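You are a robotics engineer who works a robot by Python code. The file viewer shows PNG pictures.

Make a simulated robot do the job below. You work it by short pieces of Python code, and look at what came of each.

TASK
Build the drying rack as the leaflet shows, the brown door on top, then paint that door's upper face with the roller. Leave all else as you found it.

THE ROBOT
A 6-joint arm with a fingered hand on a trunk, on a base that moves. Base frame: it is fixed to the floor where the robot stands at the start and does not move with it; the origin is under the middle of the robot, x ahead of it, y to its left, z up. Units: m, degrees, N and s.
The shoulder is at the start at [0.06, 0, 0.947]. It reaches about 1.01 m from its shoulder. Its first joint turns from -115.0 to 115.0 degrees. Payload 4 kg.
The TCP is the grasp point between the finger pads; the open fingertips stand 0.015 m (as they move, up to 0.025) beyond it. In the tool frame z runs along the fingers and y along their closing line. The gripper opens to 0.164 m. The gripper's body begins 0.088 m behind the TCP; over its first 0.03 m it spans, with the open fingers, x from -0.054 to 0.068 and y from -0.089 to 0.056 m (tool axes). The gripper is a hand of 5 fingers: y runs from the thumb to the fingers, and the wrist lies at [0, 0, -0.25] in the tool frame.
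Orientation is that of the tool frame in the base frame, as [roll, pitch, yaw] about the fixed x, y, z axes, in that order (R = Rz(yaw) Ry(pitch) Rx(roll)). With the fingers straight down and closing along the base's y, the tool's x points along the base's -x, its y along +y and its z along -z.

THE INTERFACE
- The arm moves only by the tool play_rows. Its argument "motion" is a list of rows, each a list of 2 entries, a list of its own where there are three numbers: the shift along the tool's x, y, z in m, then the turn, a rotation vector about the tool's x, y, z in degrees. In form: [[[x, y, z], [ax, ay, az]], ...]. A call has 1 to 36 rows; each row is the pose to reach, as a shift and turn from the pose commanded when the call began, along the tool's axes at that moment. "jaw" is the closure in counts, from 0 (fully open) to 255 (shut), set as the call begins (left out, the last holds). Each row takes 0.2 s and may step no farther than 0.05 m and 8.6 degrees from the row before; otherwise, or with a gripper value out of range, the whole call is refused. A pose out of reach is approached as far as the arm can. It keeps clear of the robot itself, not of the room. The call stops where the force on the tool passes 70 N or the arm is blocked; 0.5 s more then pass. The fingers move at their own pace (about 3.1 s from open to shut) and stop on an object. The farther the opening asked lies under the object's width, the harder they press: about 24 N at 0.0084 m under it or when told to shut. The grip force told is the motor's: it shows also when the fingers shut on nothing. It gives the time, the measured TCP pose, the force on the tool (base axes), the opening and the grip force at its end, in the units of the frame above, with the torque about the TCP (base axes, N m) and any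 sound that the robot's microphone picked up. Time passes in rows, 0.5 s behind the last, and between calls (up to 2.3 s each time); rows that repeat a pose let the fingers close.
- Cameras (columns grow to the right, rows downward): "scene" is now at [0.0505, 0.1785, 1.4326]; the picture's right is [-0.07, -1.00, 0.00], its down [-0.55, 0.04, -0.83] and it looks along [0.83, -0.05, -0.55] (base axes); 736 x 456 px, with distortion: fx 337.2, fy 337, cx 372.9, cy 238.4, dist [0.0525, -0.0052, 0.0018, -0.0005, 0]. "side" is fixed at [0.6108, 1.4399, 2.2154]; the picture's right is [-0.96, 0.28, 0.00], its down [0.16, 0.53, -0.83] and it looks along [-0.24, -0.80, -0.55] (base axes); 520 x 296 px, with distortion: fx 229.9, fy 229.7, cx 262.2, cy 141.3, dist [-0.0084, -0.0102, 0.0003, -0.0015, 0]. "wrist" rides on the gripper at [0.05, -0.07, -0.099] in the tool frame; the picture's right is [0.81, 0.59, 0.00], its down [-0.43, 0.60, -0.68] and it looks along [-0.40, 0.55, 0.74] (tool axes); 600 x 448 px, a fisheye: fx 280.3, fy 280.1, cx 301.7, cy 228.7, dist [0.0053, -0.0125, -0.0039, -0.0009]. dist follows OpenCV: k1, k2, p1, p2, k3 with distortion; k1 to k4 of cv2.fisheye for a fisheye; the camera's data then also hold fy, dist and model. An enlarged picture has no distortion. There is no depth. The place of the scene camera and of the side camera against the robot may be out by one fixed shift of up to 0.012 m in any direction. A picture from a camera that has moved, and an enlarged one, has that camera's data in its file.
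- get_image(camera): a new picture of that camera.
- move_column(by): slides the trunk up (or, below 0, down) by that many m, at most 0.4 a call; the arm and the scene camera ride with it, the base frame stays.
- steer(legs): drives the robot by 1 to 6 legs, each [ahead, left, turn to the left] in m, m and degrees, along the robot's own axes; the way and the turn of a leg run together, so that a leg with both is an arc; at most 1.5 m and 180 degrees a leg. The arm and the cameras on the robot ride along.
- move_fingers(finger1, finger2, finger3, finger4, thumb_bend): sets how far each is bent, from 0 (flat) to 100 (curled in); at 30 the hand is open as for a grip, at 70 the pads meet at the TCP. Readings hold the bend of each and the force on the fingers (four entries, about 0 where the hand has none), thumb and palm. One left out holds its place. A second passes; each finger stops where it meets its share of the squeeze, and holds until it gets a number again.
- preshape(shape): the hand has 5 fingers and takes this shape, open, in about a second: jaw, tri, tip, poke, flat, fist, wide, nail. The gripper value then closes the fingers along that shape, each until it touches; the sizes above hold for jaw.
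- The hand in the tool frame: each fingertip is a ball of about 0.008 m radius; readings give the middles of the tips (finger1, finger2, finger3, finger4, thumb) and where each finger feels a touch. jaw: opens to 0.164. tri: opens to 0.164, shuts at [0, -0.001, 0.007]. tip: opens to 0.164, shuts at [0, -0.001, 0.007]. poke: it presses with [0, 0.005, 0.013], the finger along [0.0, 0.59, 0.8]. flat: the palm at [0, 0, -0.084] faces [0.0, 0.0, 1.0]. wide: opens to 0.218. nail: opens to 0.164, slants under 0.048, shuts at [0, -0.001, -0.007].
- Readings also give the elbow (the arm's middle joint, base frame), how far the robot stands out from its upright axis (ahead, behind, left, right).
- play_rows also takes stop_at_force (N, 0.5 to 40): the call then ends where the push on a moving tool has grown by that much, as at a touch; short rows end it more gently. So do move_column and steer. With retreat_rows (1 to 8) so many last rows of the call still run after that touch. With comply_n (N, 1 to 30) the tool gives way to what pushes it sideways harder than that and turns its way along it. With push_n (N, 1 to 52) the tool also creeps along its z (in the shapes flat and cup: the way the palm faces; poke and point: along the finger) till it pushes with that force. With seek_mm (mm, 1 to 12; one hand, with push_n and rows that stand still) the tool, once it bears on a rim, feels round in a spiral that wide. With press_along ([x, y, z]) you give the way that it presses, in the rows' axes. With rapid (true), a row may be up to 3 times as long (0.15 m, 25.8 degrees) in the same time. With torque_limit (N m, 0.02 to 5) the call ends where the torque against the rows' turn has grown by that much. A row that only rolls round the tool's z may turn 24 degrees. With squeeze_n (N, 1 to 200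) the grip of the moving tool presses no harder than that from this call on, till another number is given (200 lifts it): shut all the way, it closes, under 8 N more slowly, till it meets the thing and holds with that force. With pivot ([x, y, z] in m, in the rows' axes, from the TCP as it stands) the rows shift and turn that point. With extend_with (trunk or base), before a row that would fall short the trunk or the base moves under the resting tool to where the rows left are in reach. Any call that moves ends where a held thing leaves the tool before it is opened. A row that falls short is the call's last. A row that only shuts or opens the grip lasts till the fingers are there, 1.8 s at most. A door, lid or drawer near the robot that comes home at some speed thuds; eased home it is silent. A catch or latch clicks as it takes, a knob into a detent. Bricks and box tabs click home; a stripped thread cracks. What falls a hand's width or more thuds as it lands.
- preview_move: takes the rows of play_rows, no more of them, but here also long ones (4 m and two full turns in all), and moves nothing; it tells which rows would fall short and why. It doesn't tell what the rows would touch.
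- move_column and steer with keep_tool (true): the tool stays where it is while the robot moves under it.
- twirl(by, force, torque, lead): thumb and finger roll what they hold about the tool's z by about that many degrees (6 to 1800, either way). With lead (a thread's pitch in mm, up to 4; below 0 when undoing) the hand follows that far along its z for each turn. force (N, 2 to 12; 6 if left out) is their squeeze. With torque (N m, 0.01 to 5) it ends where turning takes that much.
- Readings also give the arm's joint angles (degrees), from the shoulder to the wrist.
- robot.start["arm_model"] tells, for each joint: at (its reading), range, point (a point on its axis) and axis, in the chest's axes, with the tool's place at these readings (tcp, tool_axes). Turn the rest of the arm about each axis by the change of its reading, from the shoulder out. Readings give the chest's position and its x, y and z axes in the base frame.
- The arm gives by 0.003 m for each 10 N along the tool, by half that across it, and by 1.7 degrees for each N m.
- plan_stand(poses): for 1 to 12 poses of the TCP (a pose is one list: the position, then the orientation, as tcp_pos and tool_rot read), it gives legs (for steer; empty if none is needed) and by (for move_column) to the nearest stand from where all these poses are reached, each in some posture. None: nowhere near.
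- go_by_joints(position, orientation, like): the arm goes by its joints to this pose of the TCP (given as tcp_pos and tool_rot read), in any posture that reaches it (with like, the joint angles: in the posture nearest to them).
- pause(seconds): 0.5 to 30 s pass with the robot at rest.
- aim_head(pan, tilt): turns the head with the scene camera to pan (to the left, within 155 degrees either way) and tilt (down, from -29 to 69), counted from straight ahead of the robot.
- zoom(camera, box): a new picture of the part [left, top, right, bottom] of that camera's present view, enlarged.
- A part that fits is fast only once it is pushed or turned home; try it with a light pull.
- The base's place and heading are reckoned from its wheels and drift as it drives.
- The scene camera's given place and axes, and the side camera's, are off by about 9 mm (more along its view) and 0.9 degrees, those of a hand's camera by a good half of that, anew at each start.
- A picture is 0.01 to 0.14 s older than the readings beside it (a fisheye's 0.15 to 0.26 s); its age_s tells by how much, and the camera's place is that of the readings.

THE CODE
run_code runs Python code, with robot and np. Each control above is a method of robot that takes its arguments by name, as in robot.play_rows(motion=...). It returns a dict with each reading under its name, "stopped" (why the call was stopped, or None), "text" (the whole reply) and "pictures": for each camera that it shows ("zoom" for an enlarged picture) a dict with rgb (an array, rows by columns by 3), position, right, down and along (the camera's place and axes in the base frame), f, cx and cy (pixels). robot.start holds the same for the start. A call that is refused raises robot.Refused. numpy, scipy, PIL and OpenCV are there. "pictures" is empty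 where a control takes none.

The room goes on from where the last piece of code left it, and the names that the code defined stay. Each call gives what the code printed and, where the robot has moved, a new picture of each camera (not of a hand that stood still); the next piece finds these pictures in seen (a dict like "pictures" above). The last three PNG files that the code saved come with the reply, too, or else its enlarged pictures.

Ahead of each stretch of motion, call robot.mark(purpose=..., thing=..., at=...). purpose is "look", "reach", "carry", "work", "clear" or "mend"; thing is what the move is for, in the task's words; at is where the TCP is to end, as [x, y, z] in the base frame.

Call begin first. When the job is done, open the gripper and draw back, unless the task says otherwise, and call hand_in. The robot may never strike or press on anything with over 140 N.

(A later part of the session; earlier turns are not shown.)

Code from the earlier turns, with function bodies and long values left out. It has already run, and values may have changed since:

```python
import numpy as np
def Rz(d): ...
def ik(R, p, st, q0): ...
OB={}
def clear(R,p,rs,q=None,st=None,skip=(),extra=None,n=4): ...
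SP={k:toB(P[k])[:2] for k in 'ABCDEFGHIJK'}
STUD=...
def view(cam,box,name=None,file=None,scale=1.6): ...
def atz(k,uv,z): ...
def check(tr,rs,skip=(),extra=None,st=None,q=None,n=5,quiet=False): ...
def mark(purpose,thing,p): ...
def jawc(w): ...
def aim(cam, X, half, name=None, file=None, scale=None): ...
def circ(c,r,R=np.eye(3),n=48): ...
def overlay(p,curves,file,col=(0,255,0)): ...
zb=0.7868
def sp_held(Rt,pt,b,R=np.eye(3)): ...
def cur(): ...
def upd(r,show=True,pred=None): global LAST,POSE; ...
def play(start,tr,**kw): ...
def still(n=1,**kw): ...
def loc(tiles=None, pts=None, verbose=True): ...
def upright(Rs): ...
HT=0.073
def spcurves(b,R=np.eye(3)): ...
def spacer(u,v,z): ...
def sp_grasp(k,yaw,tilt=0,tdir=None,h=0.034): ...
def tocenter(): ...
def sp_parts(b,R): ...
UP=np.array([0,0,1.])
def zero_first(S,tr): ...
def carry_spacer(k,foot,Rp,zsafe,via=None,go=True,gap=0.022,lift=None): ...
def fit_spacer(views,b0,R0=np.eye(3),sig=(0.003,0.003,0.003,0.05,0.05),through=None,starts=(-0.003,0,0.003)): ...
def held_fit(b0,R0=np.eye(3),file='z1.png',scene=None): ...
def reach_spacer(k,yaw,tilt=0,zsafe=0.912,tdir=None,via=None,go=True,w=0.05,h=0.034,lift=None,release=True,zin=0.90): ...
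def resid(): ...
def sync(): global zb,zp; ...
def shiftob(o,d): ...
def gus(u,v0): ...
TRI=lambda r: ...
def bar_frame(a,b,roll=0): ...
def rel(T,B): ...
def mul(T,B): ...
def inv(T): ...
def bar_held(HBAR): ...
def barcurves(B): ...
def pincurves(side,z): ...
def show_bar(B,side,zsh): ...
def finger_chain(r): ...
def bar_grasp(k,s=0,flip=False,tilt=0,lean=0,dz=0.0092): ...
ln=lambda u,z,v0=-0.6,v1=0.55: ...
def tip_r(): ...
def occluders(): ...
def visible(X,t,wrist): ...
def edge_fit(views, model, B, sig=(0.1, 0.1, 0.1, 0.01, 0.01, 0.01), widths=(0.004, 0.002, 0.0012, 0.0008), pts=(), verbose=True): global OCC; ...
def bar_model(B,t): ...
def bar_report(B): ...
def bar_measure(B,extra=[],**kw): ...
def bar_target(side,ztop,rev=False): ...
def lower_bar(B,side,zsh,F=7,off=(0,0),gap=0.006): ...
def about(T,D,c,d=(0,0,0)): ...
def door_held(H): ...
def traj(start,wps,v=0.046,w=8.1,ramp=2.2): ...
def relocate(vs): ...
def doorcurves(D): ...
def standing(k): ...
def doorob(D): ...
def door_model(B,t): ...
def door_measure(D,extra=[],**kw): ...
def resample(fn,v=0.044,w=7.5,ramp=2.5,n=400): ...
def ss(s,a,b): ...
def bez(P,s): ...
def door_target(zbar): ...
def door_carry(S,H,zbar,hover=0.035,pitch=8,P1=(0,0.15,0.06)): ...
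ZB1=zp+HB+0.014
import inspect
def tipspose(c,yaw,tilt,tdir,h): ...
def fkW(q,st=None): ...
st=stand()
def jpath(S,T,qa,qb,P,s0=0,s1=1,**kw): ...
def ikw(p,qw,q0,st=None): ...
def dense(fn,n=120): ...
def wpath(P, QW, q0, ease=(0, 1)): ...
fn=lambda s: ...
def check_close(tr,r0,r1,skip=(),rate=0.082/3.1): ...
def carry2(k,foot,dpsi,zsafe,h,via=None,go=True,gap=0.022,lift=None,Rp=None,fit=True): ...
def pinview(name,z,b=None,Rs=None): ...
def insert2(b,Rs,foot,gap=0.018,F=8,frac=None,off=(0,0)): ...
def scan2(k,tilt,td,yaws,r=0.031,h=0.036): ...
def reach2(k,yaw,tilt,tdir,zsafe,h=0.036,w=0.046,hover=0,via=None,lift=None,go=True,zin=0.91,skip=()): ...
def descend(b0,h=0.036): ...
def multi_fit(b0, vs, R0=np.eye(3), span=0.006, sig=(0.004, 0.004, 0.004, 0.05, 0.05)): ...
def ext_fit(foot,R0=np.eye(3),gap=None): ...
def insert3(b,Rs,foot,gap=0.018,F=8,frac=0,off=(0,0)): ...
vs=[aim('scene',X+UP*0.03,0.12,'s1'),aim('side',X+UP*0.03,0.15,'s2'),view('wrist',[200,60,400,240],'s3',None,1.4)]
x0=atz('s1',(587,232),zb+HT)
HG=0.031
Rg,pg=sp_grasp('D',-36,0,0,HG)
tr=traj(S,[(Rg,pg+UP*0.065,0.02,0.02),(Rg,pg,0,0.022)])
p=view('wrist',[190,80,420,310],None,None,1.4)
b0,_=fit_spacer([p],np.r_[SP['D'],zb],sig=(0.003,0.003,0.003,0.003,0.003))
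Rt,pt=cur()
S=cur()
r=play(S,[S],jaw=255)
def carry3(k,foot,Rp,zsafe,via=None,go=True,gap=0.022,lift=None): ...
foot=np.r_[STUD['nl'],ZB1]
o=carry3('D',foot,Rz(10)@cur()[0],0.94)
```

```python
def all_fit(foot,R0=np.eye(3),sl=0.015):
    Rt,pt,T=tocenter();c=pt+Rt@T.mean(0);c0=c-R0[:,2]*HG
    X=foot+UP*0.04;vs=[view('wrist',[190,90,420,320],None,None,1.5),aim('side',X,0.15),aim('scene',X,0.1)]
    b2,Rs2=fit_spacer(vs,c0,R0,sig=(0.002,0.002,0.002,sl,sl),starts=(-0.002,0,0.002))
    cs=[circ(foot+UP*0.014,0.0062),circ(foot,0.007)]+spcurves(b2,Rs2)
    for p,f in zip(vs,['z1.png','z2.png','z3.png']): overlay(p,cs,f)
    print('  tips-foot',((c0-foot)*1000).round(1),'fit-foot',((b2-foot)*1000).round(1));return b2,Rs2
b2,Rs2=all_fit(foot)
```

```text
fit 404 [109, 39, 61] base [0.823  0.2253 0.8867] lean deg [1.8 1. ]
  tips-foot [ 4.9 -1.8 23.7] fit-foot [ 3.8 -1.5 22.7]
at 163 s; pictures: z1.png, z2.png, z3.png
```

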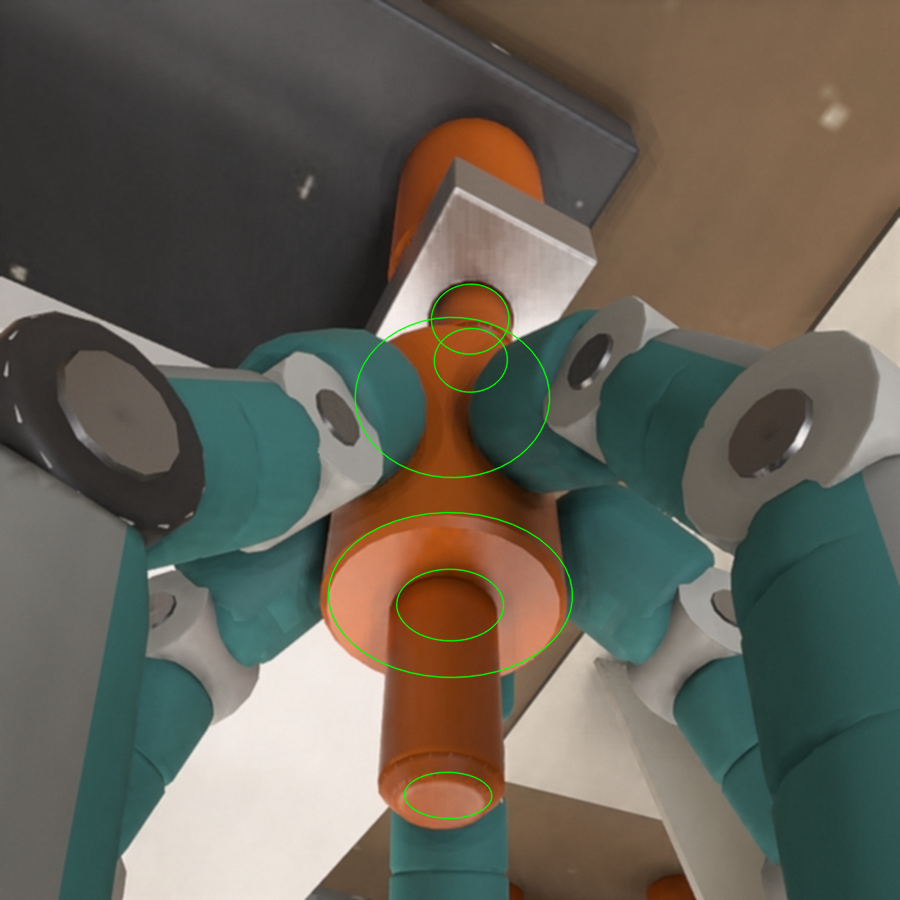

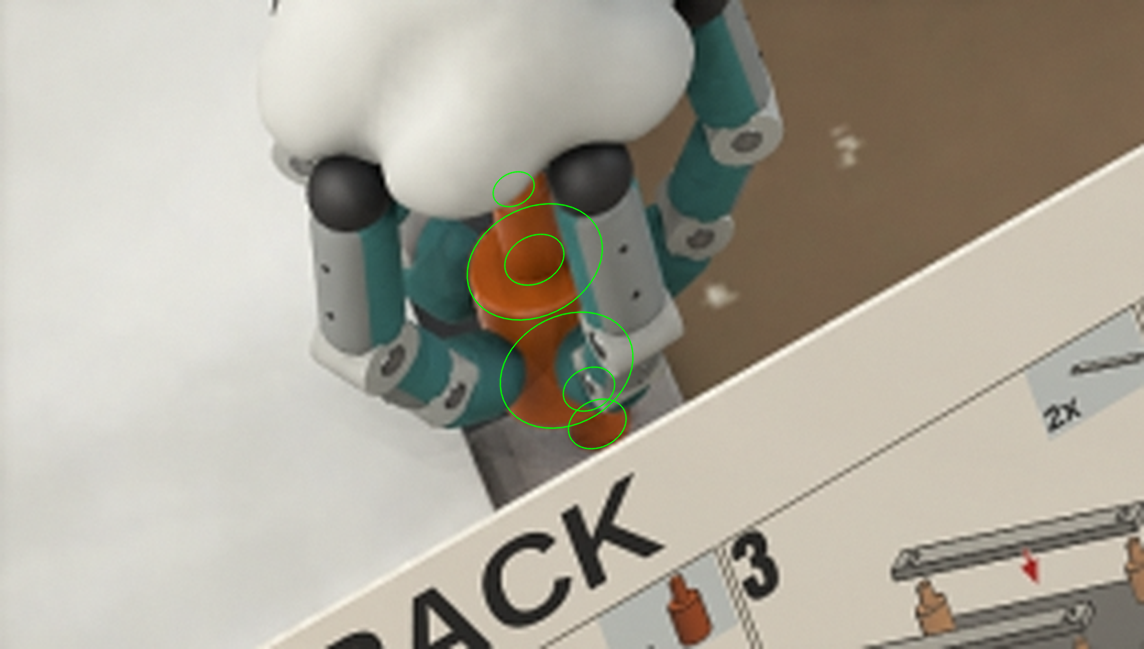

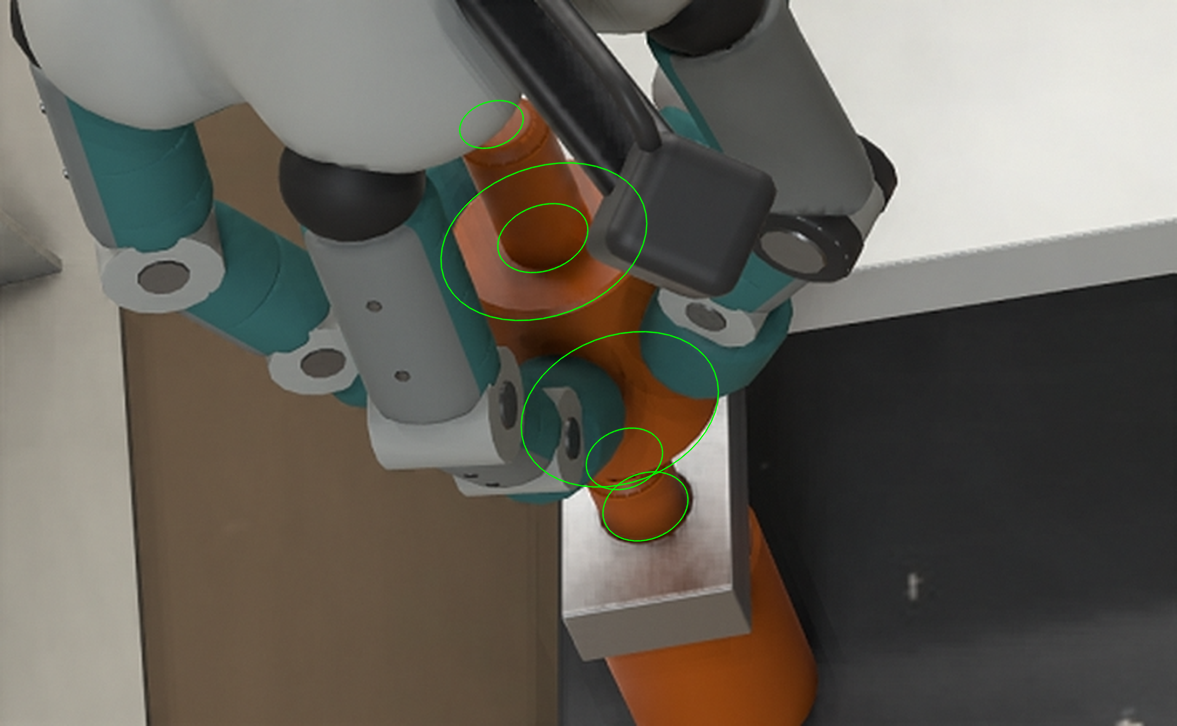

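```python
mark('carry','spacer',cur()[1]+[-0.004,0.002,-0.023])
insert3(b2+[0,-0.0003,0],np.eye(3),foot)
pinview('nl',ZB1,foot,np.eye(3))
OB['nl2']=spacer(*STUD['nl'],ZB1)
for tilt,td in[(20,90),(24,90),(28,90),(28,75),(32,90)]:
  for h in [0.030,0.033]:
    o=[(clear(*sp_grasp('F',y,tilt,td,h),0.030,skip=('F',))[0],y) for y in range(-72,0,4)]
    o.sort(reverse=True);print(tilt,td,h,o[:2])
```

```text
t 165.6 stop stopped in row 10: the force on the tool changed by as much as was asked; the commanded pose now lies on the row's line, as far along as the tool got p [0.8174 0.2288 0.9021] F [ 0.5 -1.2  1.9] M [-0.02 -0.05  0.01] w 0.0252 gf 19.6 bend [65.0, 64.0, 63.0, 64.0, 64.0] ff [16.6, 18.5, 20.5, 20.0, 19.6, 0.0] q [-34.4  38.3  91.4  -0.4  49.9 -29.3] chest z 1.1298
   >> ['touch: [[0.0135, -0.0034, 0.0062], [0.0082, 0.0126, 0.0065], [-0.0108, 0.0141, 0.0068], [-0.0168, -0.0042, 0.0054], [-0.0014, -0.0151, 0.006]]', "stopped in row 10: the force on the tool changed by as much as was asked; the commanded pose now lies on the row's line, as far along as the tool got"]
   off target [-1.5  2.2  4. ]
   loc 4 specks rms 0.44 delta [-0.  -0.4 -0.1] [-0.06 -0.01 -0.04] sd [0.3 0.2 0.4] p [0.8174 0.2285 0.902 ]
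   above seat mm [-1.6  1.8 -0.1]
20 90 0.03 [((-0.0001, 'door1', 'f1'), -72), ((-0.002, 'door1', 'f2'), -68)]
20 90 0.033 [((-0.0001, 'door1', 'f1'), -72), ((-0.002, 'door1', 'f2'), -68)]
24 90 0.03 [((0.0038, 'door1', 'f1'), -72), ((0.002, 'door1', 'f2'), -68)]
24 90 0.033 [((0.0038, 'door1', 'f1'), -72), ((0.002, 'door1', 'f2'), -68)]
28 90 0.03 [((0.0067, 'bench', 't4'), -72), ((0.0056, 'door1', 'f2'), -68)]
28 90 0.033 [((0.0068, 'door1', 'f1'), -72), ((0.0052, 'door1', 'f2'), -68)]
28 75 0.03 [((0.0058, 'door1', 'f1'), -72), ((0.0052, 'door1', 'f2'), -68)]
28 75 0.033 [((0.0058, 'door1', 'f1'), -72), ((0.0052, 'door1', 'f2'), -68)]
32 90 0.03 [((0.0053, 'bench', 't5'), -12), ((0.0053, 'bench', 't4'), -60)]
32 90 0.033 [((0.008, 'bench', 't5'), -4), ((0.008, 'bench', 't4'), -68)]
at 166 s; pictures: scene, wrist, side, z2.png, z3.png, z1.png
```

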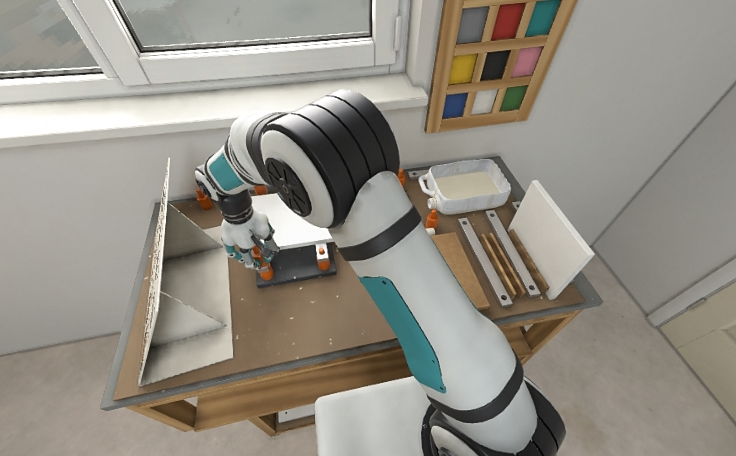

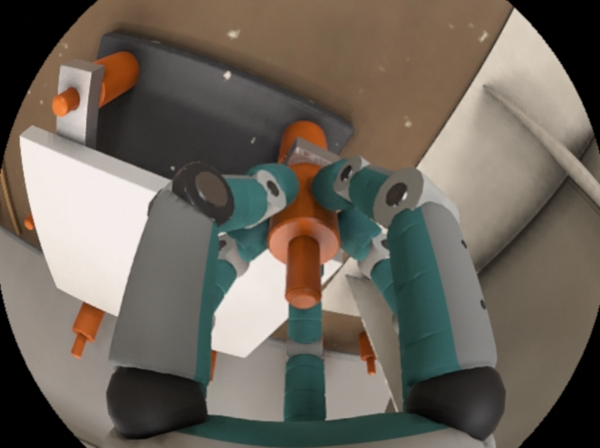

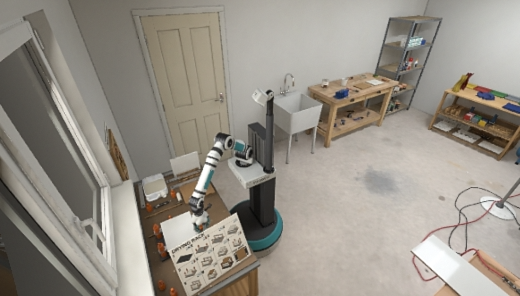

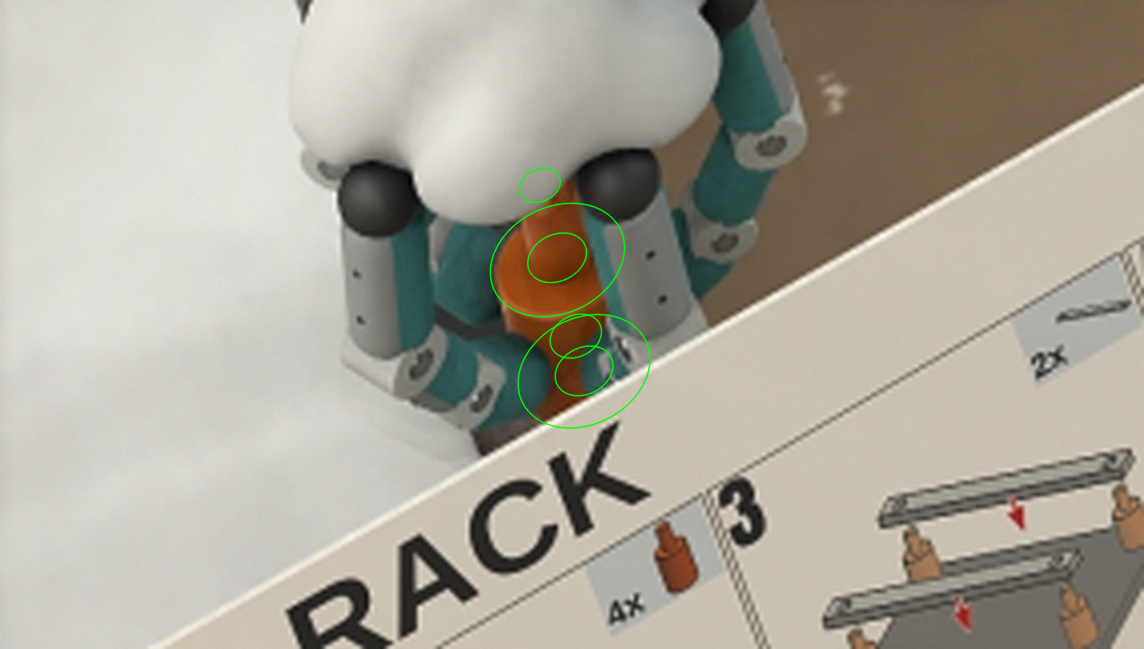

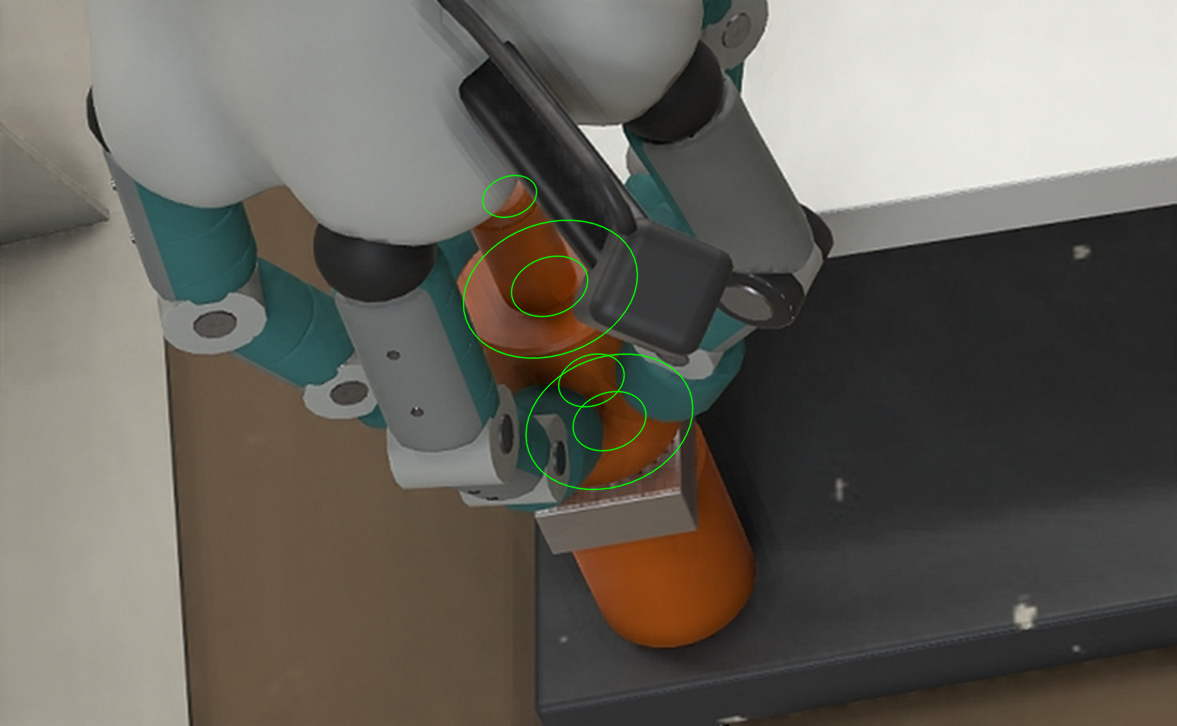

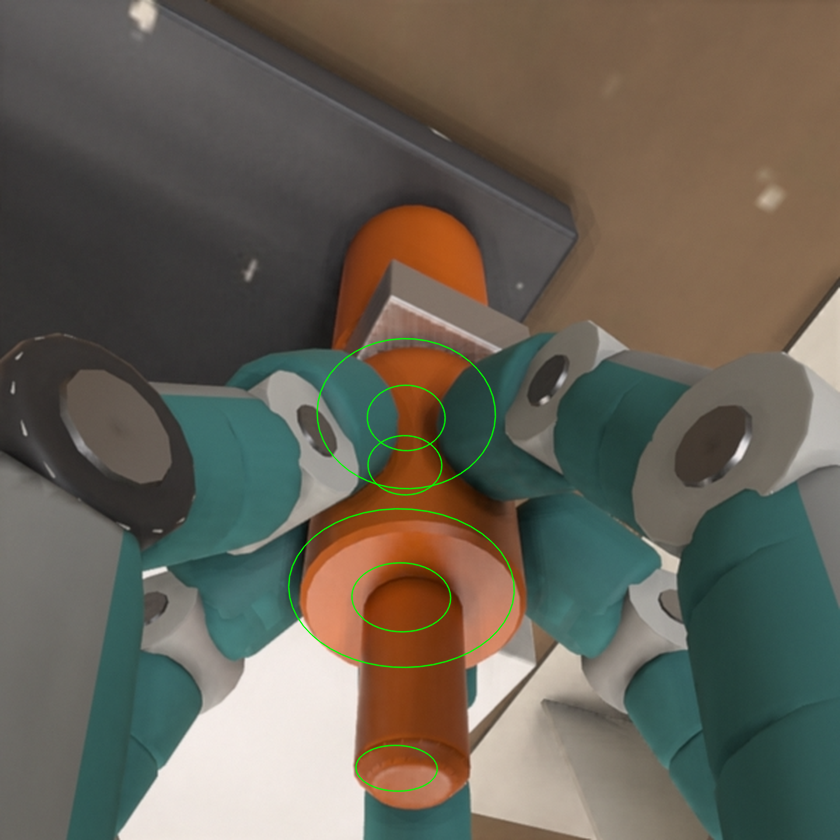

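```python
HG=0.030
for tilt in [26,28,30]:
    Rg,pg=sp_grasp('F',0,tilt,90,HG)
    for lean in [0,0.1,0.2]:
        print(tilt,lean,[ (d,clear(Rg,pg+np.array([0,-lean*d,d]),0.032)[:2]) for d in [0,0.02,0.04,0.06]])
for dp in [0,-30,-60,-90]:
    T=tipspose(np.r_[STUD['nr'],ZB1],dp,26,90+dp,HG);print(dp,ik(*T,st,[-20,26,106,0,48,-60])[0].round(0),clear(*T,0.032)[:3])
```

```text
26 0 [(0, [(0.004, 'F', 't5'), (0.0049, 'door1', 'f2')]), (0.02, [(0.0024, 'door1', 'f2'), (0.004, 'F', 't5')]), (0.04, [(0.003, 'door1', 'f2'), (0.0076, 'F', 't5')]), (0.06, [(0.0104, 'door1', 't2'), (0.0131, 'F', 't5')])]
26 0.1 [(0, [(0.004, 'F', 't5'), (0.0049, 'door1', 'f2')]), (0.02, [(0.0044, 'door1', 'f2'), (0.006, 'F', 't5')]), (0.04, [(0.0069, 'door1', 'f2'), (0.0109, 'F', 't5')]), (0.06, [(0.0159, 'door1', 't2'), (0.0191, 'F', 't5')])]
26 0.2 [(0, [(0.004, 'F', 't5'), (0.0049, 'door1', 'f2')]), (0.02, [(0.0064, 'door1', 'f2'), (0.008, 'F', 't5')]), (0.04, [(0.0107, 'F', 't2'), (0.0108, 'door1', 'f2')]), (0.06, [(0.0216, 'door1', 't2'), (0.0231, 'F', 't2')])]
28 0 [(0, [(0.0035, 'F', 't5'), (0.0058, 'bench', 't5')]), (0.02, [(0.0033, 'door1', 'f2'), (0.0035, 'F', 't5')]), (0.04, [(0.0042, 'door1', 'f2'), (0.0066, 'F', 't5')]), (0.06, [(0.0111, 'door1', 't2'), (0.0125, 'F', 't5')])]
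28 0.1 [(0, [(0.0035, 'F', 't5'), (0.0058, 'bench', 't5')]), (0.02, [(0.0053, 'door1', 'f2'), (0.0055, 'F', 't5')]), (0.04, [(0.008, 'door1', 'f2'), (0.0099, 'F', 't5')]), (0.06, [(0.0165, 'door1', 't2'), (0.0185, 'F', 't5')])]
28 0.2 [(0, [(0.0035, 'F', 't5'), (0.0058, 'bench', 't5')]), (0.02, [(0.0073, 'door1', 'f2'), (0.0075, 'F', 't5')]), (0.04, [(0.0108, 'F', 't2'), (0.0119, 'door1', 'f2')]), (0.06, [(0.0222, 'door1', 't2'), (0.0234, 'F', 't1')])]
30 0 [(0, [(0.0029, 'F', 't5'), (0.0048, 'bench', 't5')]), (0.02, [(0.0029, 'F', 't5'), (0.0042, 'door1', 'f2')]), (0.04, [(0.0055, 'door1', 'f2'), (0.0056, 'F', 't5')]), (0.06, [(0.0118, 'door1', 't2'), (0.0119, 'F', 't5')])]
30 0.1 [(0, [(0.0029, 'F', 't5'), (0.0048, 'bench', 't5')]), (0.02, [(0.0049, 'F', 't5'), (0.0062, 'door1', 'f2')]), (0.04, [(0.009, 'F', 't5'), (0.0092, 'door1', 'f2')]), (0.06, [(0.0172, 'door1', 't2'), (0.0179, 'F', 't5')])]
30 0.2 [(0, [(0.0029, 'F', 't5'), (0.0048, 'bench', 't5')]), (0.02, [(0.0069, 'F', 't5'), (0.0082, 'door1', 'f2')]), (0.04, [(0.011, 'F', 't2'), (0.013, 'door1', 'f2')]), (0.06, [(0.0228, 'door1', 't2'), (0.0232, 'F', 't1')])]
0 [  -8.   30.  112.   40.   42. -114.] [(0.0015, 'door1', 't4'), (0.0122, 'br1', 't5'), (0.0131, 'nr1', 't5')]
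-30 [-10.  24. 122.  51.  26. -95.] [(0.0045, 'door1', 't4'), (0.0098, 'br1', 't5'), (0.0129, 'nr1', 't5')]
-60 [-17.  20. 127.  40.   9. -52.] [(0.0074, 'br1', 't5'), (0.0127, 'nr1', 't5'), (0.0163, 'door1', 't4')]
-90 [-25.  21. 126. -51.  14.  73.] [(0.0089, 'br1', 't5'), (0.0126, 'nr1', 't5'), (0.018, 'door1', 't2')]
at 166 s; pictures: none, as the robot has not moved
```

```python
S=cur();Rg,pg=sp_grasp('F',0,27,90,HG);pg=pg+[0,-0.001,0]
app=np.array([0,-0.22,1.0])
tr=[S]+traj(S,[(None,S[1]+UP*0.065,0.02),(Rg,pg+app*0.115+[-0.01,0,0],0.04),(Rg,pg+app*0.05,0,0.03)])
e,bb,_=check(tr,0.033)
if e<0.5 and bb[0][0]>0.003:
    mark('reach','spacer',pg)
    play(S,tr,jaw=jawc(0.05));loc()
    p=view('wrist',[190,80,420,310],None,None,1.4);b0,_=fit_spacer([p],np.r_[SP['F'],zb],sig=(0.003,0.003,0.003,0.003,0.003))
    overlay(p,spcurves(b0),'z1.png');print('   spacer - model',((b0-np.r_[SP['F'],zb])*1000).round(1))
    overlay(aim('scene',foot+UP*0.02,0.12),spcurves(foot),'z3.png')
```

```text
15 rows; ik err 0.0 qmin [ -34.   31.   74.   -1.   49. -112.] qmax [  4.  53.  95.  32.  62. -29.] dq 13.0 
   [(0.0063, 'nl2', 't4', 0), (0.0071, 'door1', 't3', 0), (0.0159, 'F', 't3', 14), (0.0204, 'nl1', 't4', 0), (0.022, 'bl1', 't3', 0)]
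t 170.1 stop None p [ 0.9823 -0.0227  0.8723] F [-0.6 -0.8  0.3] M [-0.03  0.03  0.  ] w 0.0501 gf 0.0 bend [58.0, 58.0, 58.0, 58.0, 58.0] ff [0.0, 0.1, 0.0, 0.1, 0.0, 0.0] q [   3.    53.1   74.3   32.3   58.4 -111.9] chest z 1.1296
   read-pred [ 0.3 -1.4 -1.3] [ 0.04 -0.21  0.15]
   off target [ 0.3 -0.4 -0.9]
   loc 5 specks rms 0.56 delta [ 0.3 -1.   0.1] [0.03 0.01 0.01] sd [0.2 0.3 0.4] p [ 0.9826 -0.0238  0.8724]
  fit 670 [276] base [ 0.9819 -0.0077  0.787 ] lean deg [-0.1  0. ]
   spacer - model [-0.1 -0.3  0.1]
at 170 s; pictures: scene, wrist, side, z1.png, z3.png
```

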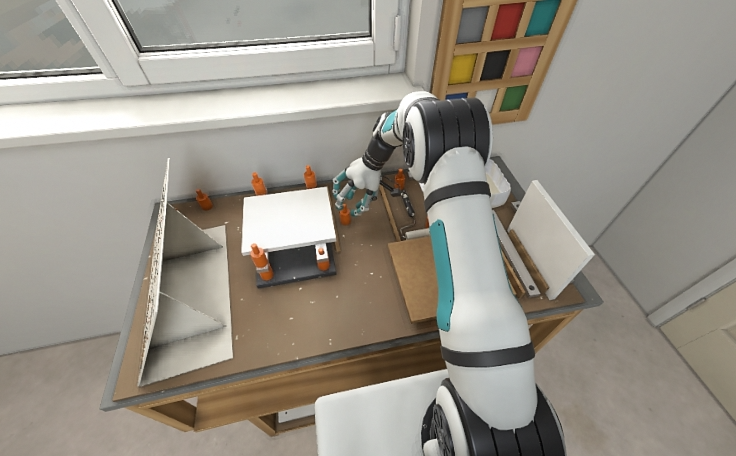

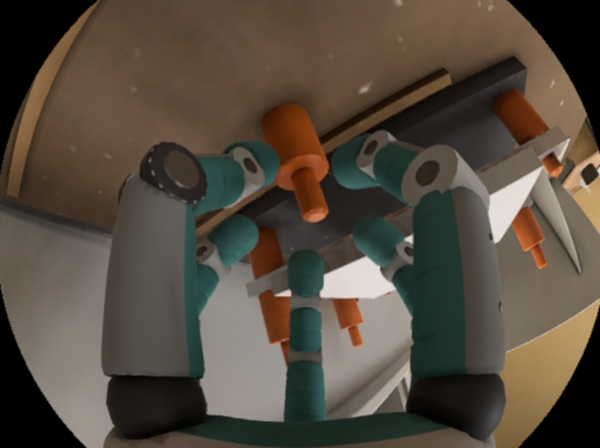

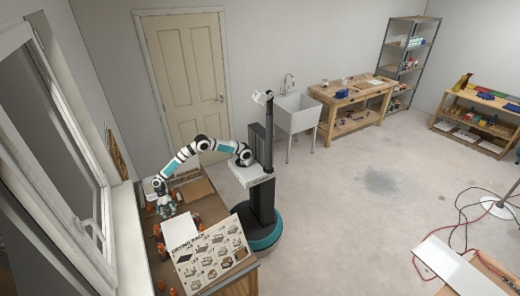

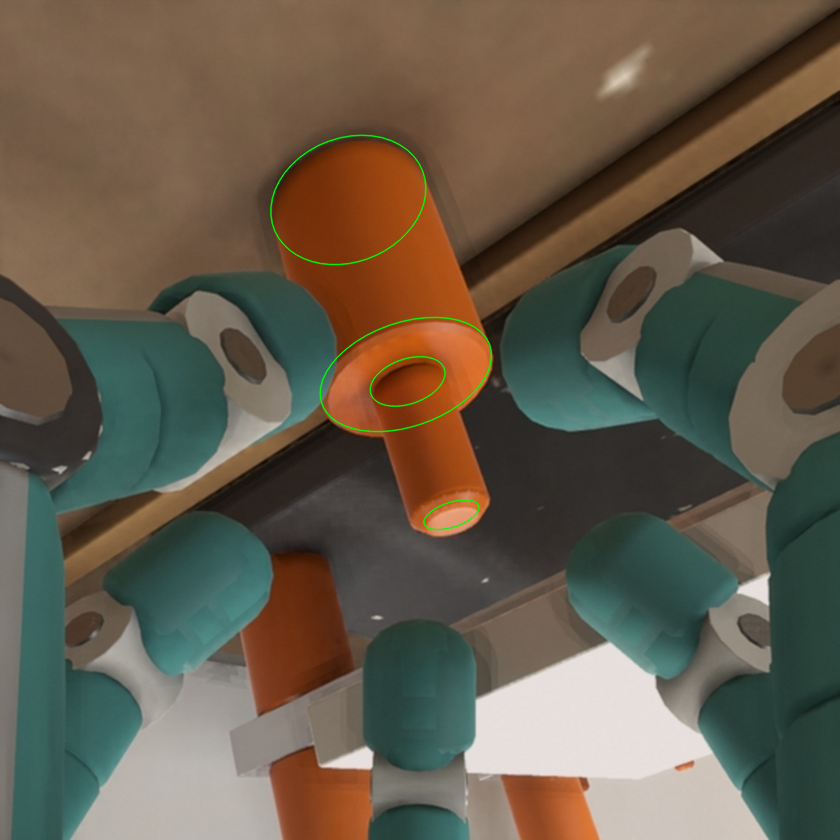

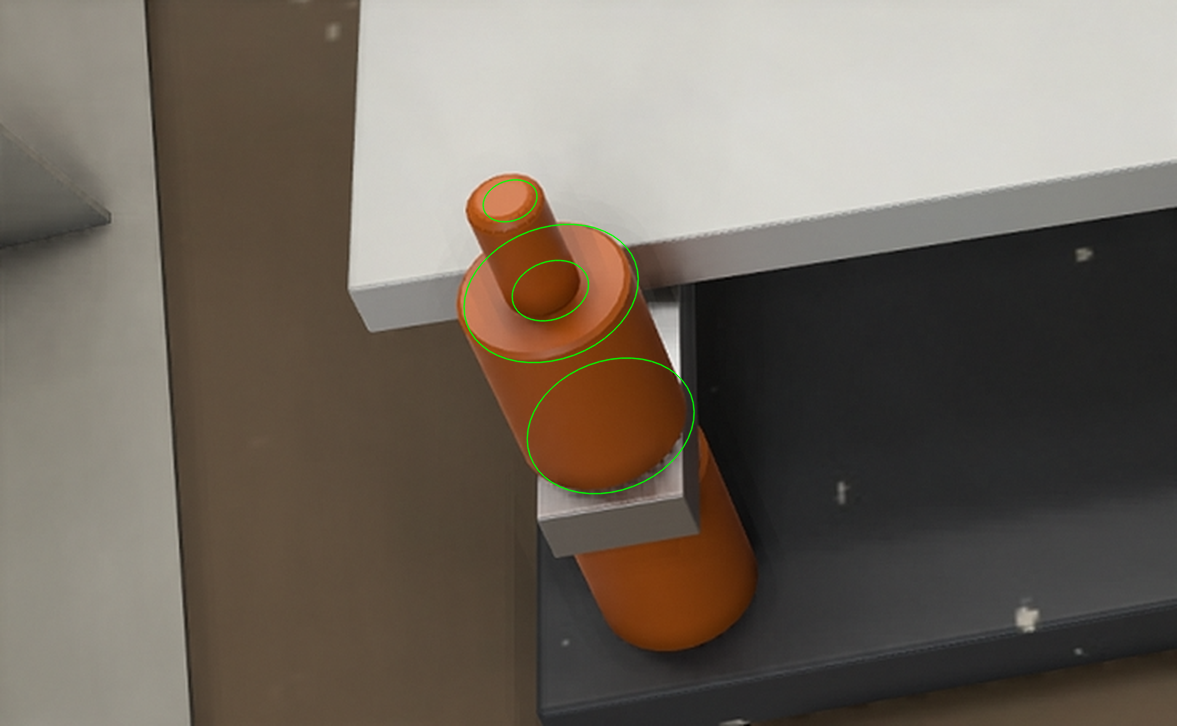

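```python
S=cur();pg2=pg+[0,-0.0003,0]
tr=traj(S,[(Rg,pg2,0,0.016)],ramp=1.5)
r=play(S,tr,stop_at_force=4) if False else play(S,tr)
S=cur();r=play(S,[S],jaw=255,squeeze_n=12);loc()
b,Rs=held_fit(np.r_[SP['F'],zb]);overlay(aim('scene',b+UP*0.03,0.1),spcurves(np.r_[SP['F'],zb]),'z3.png')
```

```text
t 171.6 stop None p [ 0.9824 -0.0106  0.8228] F [0.4 0.1 0. ] M [-0.01  0.01 -0.01] w 0.0501 gf 0.1 bend [58.0, 58.0, 58.0, 58.0, 58.0] ff [0.1, 0.1, 0.0, 0.0, 0.0, 0.1] q [   1.9   58.1   72.9   33.7   55.1 -113.2] chest z 1.1296
   read-pred [ 1.5  0.9 -0.1] [0.13 0.01 0.1 ]
   off target [ 0.6  0.6 -0.3]
t 172.9 stop None p [ 0.9829 -0.0105  0.8227] F [-0.2  0.3  0.5] M [-0.01 -0.03 -0.02] w 0.032 gf 5.8 bend [62.0, 61.0, 61.0, 63.0, 62.0] ff [0.8, 0.2, 0.5, 1.0, 0.0, 0.0] q [   1.9   58.1   72.9   33.7   55.1 -113.2] chest z 1.1296
   read-pred [1.  0.6 0.2] [-0.02  0.08  0.06]
   >> ['mean force: [-0.11, -0.17, 0.3]', 'touch: [[0.0164, -0.005, 0.008], -, [-0.0097, 0.0164, 0.0045], [-0.0142, -0.0038, 0.0072], -]']
   off target [ 0.4  0.4 -0.1]
   loc 2 specks rms 0.59 delta [-0.1 -0.6  0.5] [ 0.01 -0.01  0.02] sd [0.2 0.3 0.3] p [ 0.9828 -0.011   0.8232]
  fit 758 [388] base [ 0.9802 -0.0081  0.7879] lean deg [2.5 5.6]
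  in hand [  2.6 -13.5  32.8]
at 173 s; pictures: scene, wrist, side, z1.png, z3.png
```

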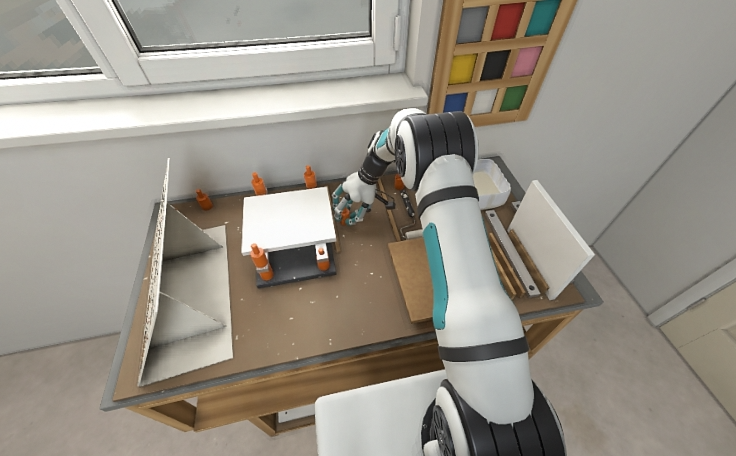

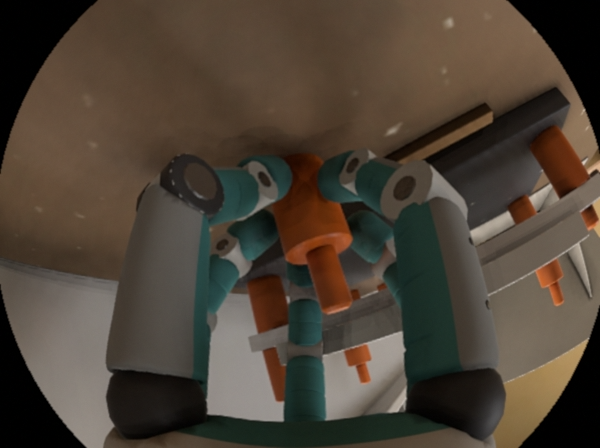

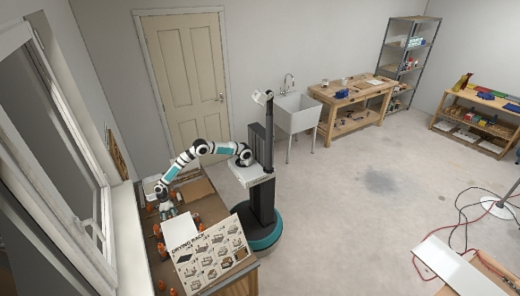

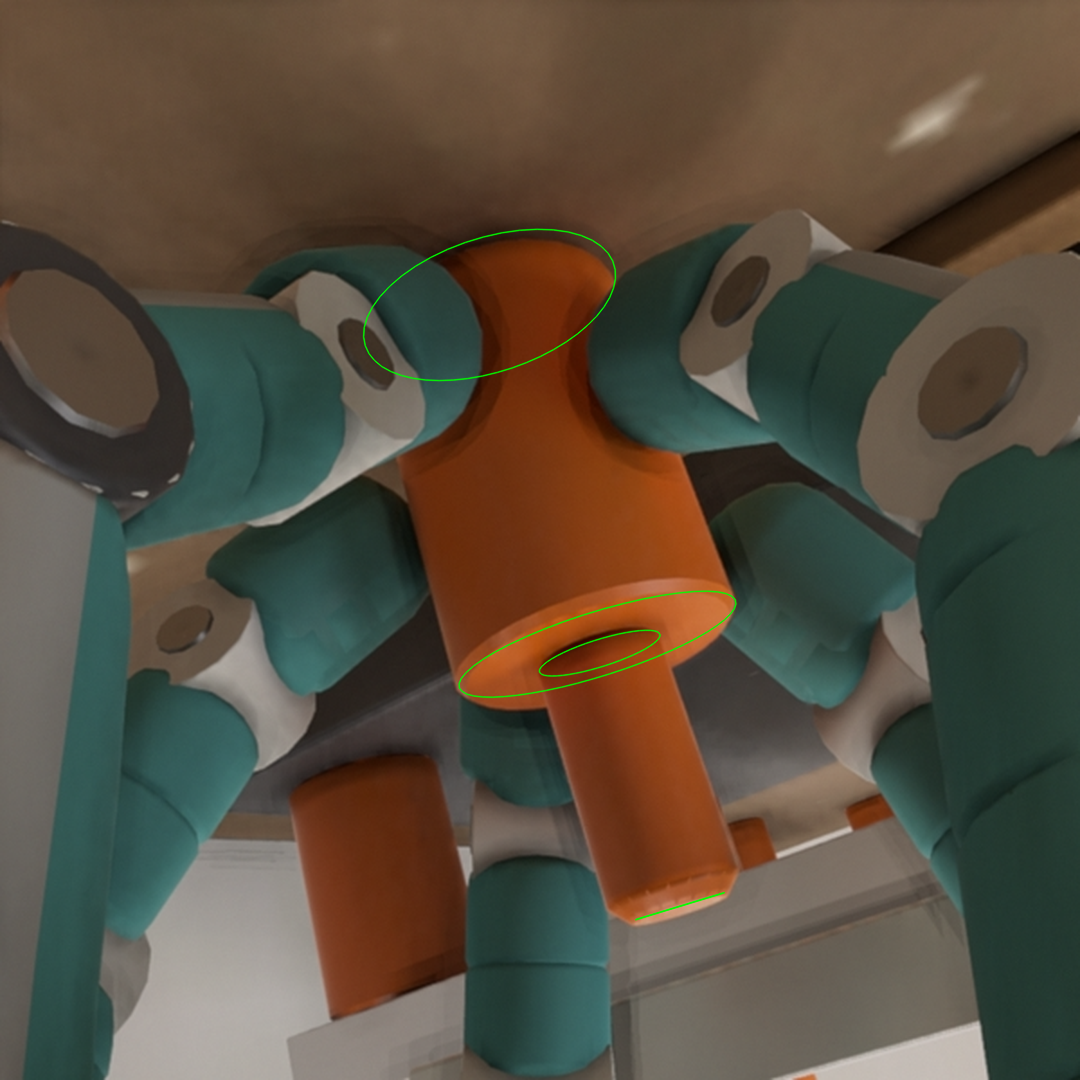

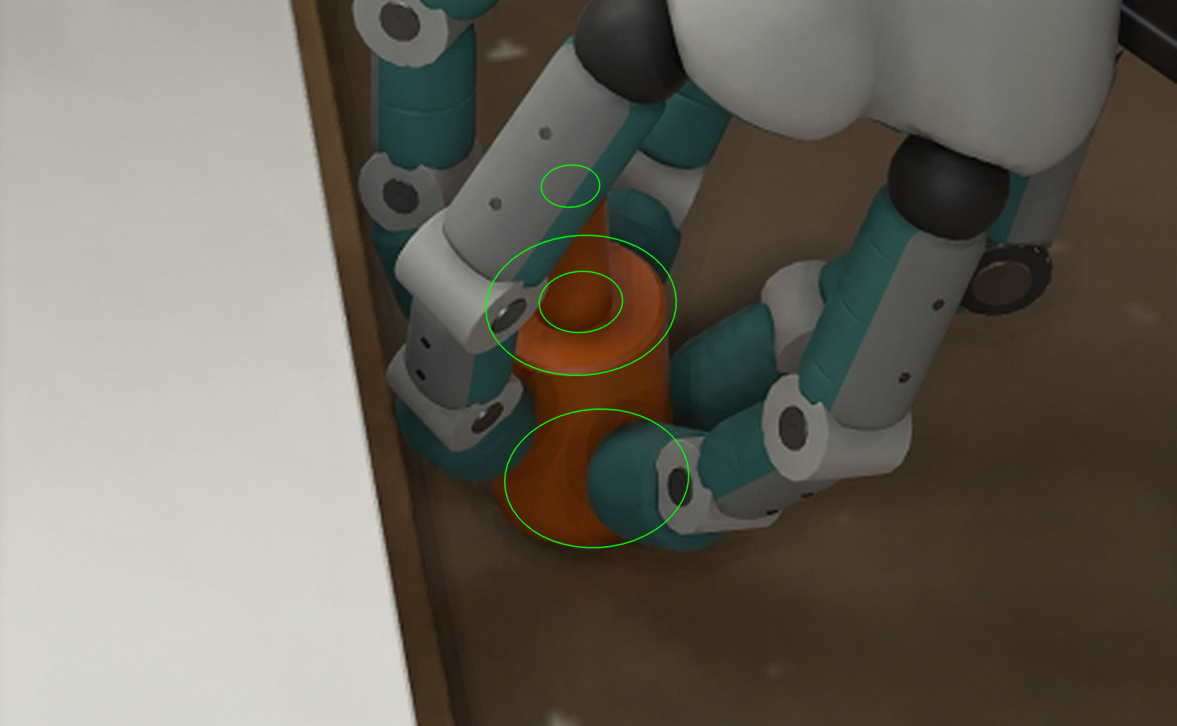

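```python
r=robot.get_image(camera='wrist');print(r.keys());print(r['text'][:1200])
```

```text
dict_keys(['stopped', 'text', 'taken', 'pictures'])
taken
at 173 s; pictures: none, as the robot has not moved
```

```python
r=upd(robot.pause(seconds=0.5));loc()
X=np.r_[SP['F'],zb];b2,Rs2=all_fit(X-UP*0.0,sl=0.05)
```

```text
t 173.6 stop None p [ 0.9834 -0.0104  0.8227] F [-0.  -0.5  0.2] M [-0.01  0.02 -0.01] w 0.0305 gf 11.3 bend [63.0, 63.0, 63.0, 65.0, 63.0] ff [10.8, 8.7, 9.7, 8.9, 7.5, 0.0] q [   1.9   58.1   72.9   33.7   55.1 -113.2] chest z 1.1296
   >> ['mean force: [-0.36, -0.38, 0.78]', 'touch: [[0.0161, -0.0054, 0.0071], [0.0107, 0.0163, 0.0045], [-0.0104, 0.0131, 0.0049], [-0.0135, -0.0047, 0.0056], [-0.0003, -0.0158, 0.0082]]']
   loc 3 specks rms 0.41 delta [-0.6 -0.7  0.6] [ 0.01 -0.    0.02] sd [0.2 0.3 0.3] p [ 0.9828 -0.0112  0.8233]
  fit 934 [276, 61, 125] base [ 0.9819 -0.0045  0.7878] lean deg [-0.8 -3.4]
  tips-foot [ 0.3 -0.4  1.3] fit-foot [-0.1  2.9  0.8]
at 174 s; pictures: scene, wrist, side, z1.png, z2.png, z3.png
```

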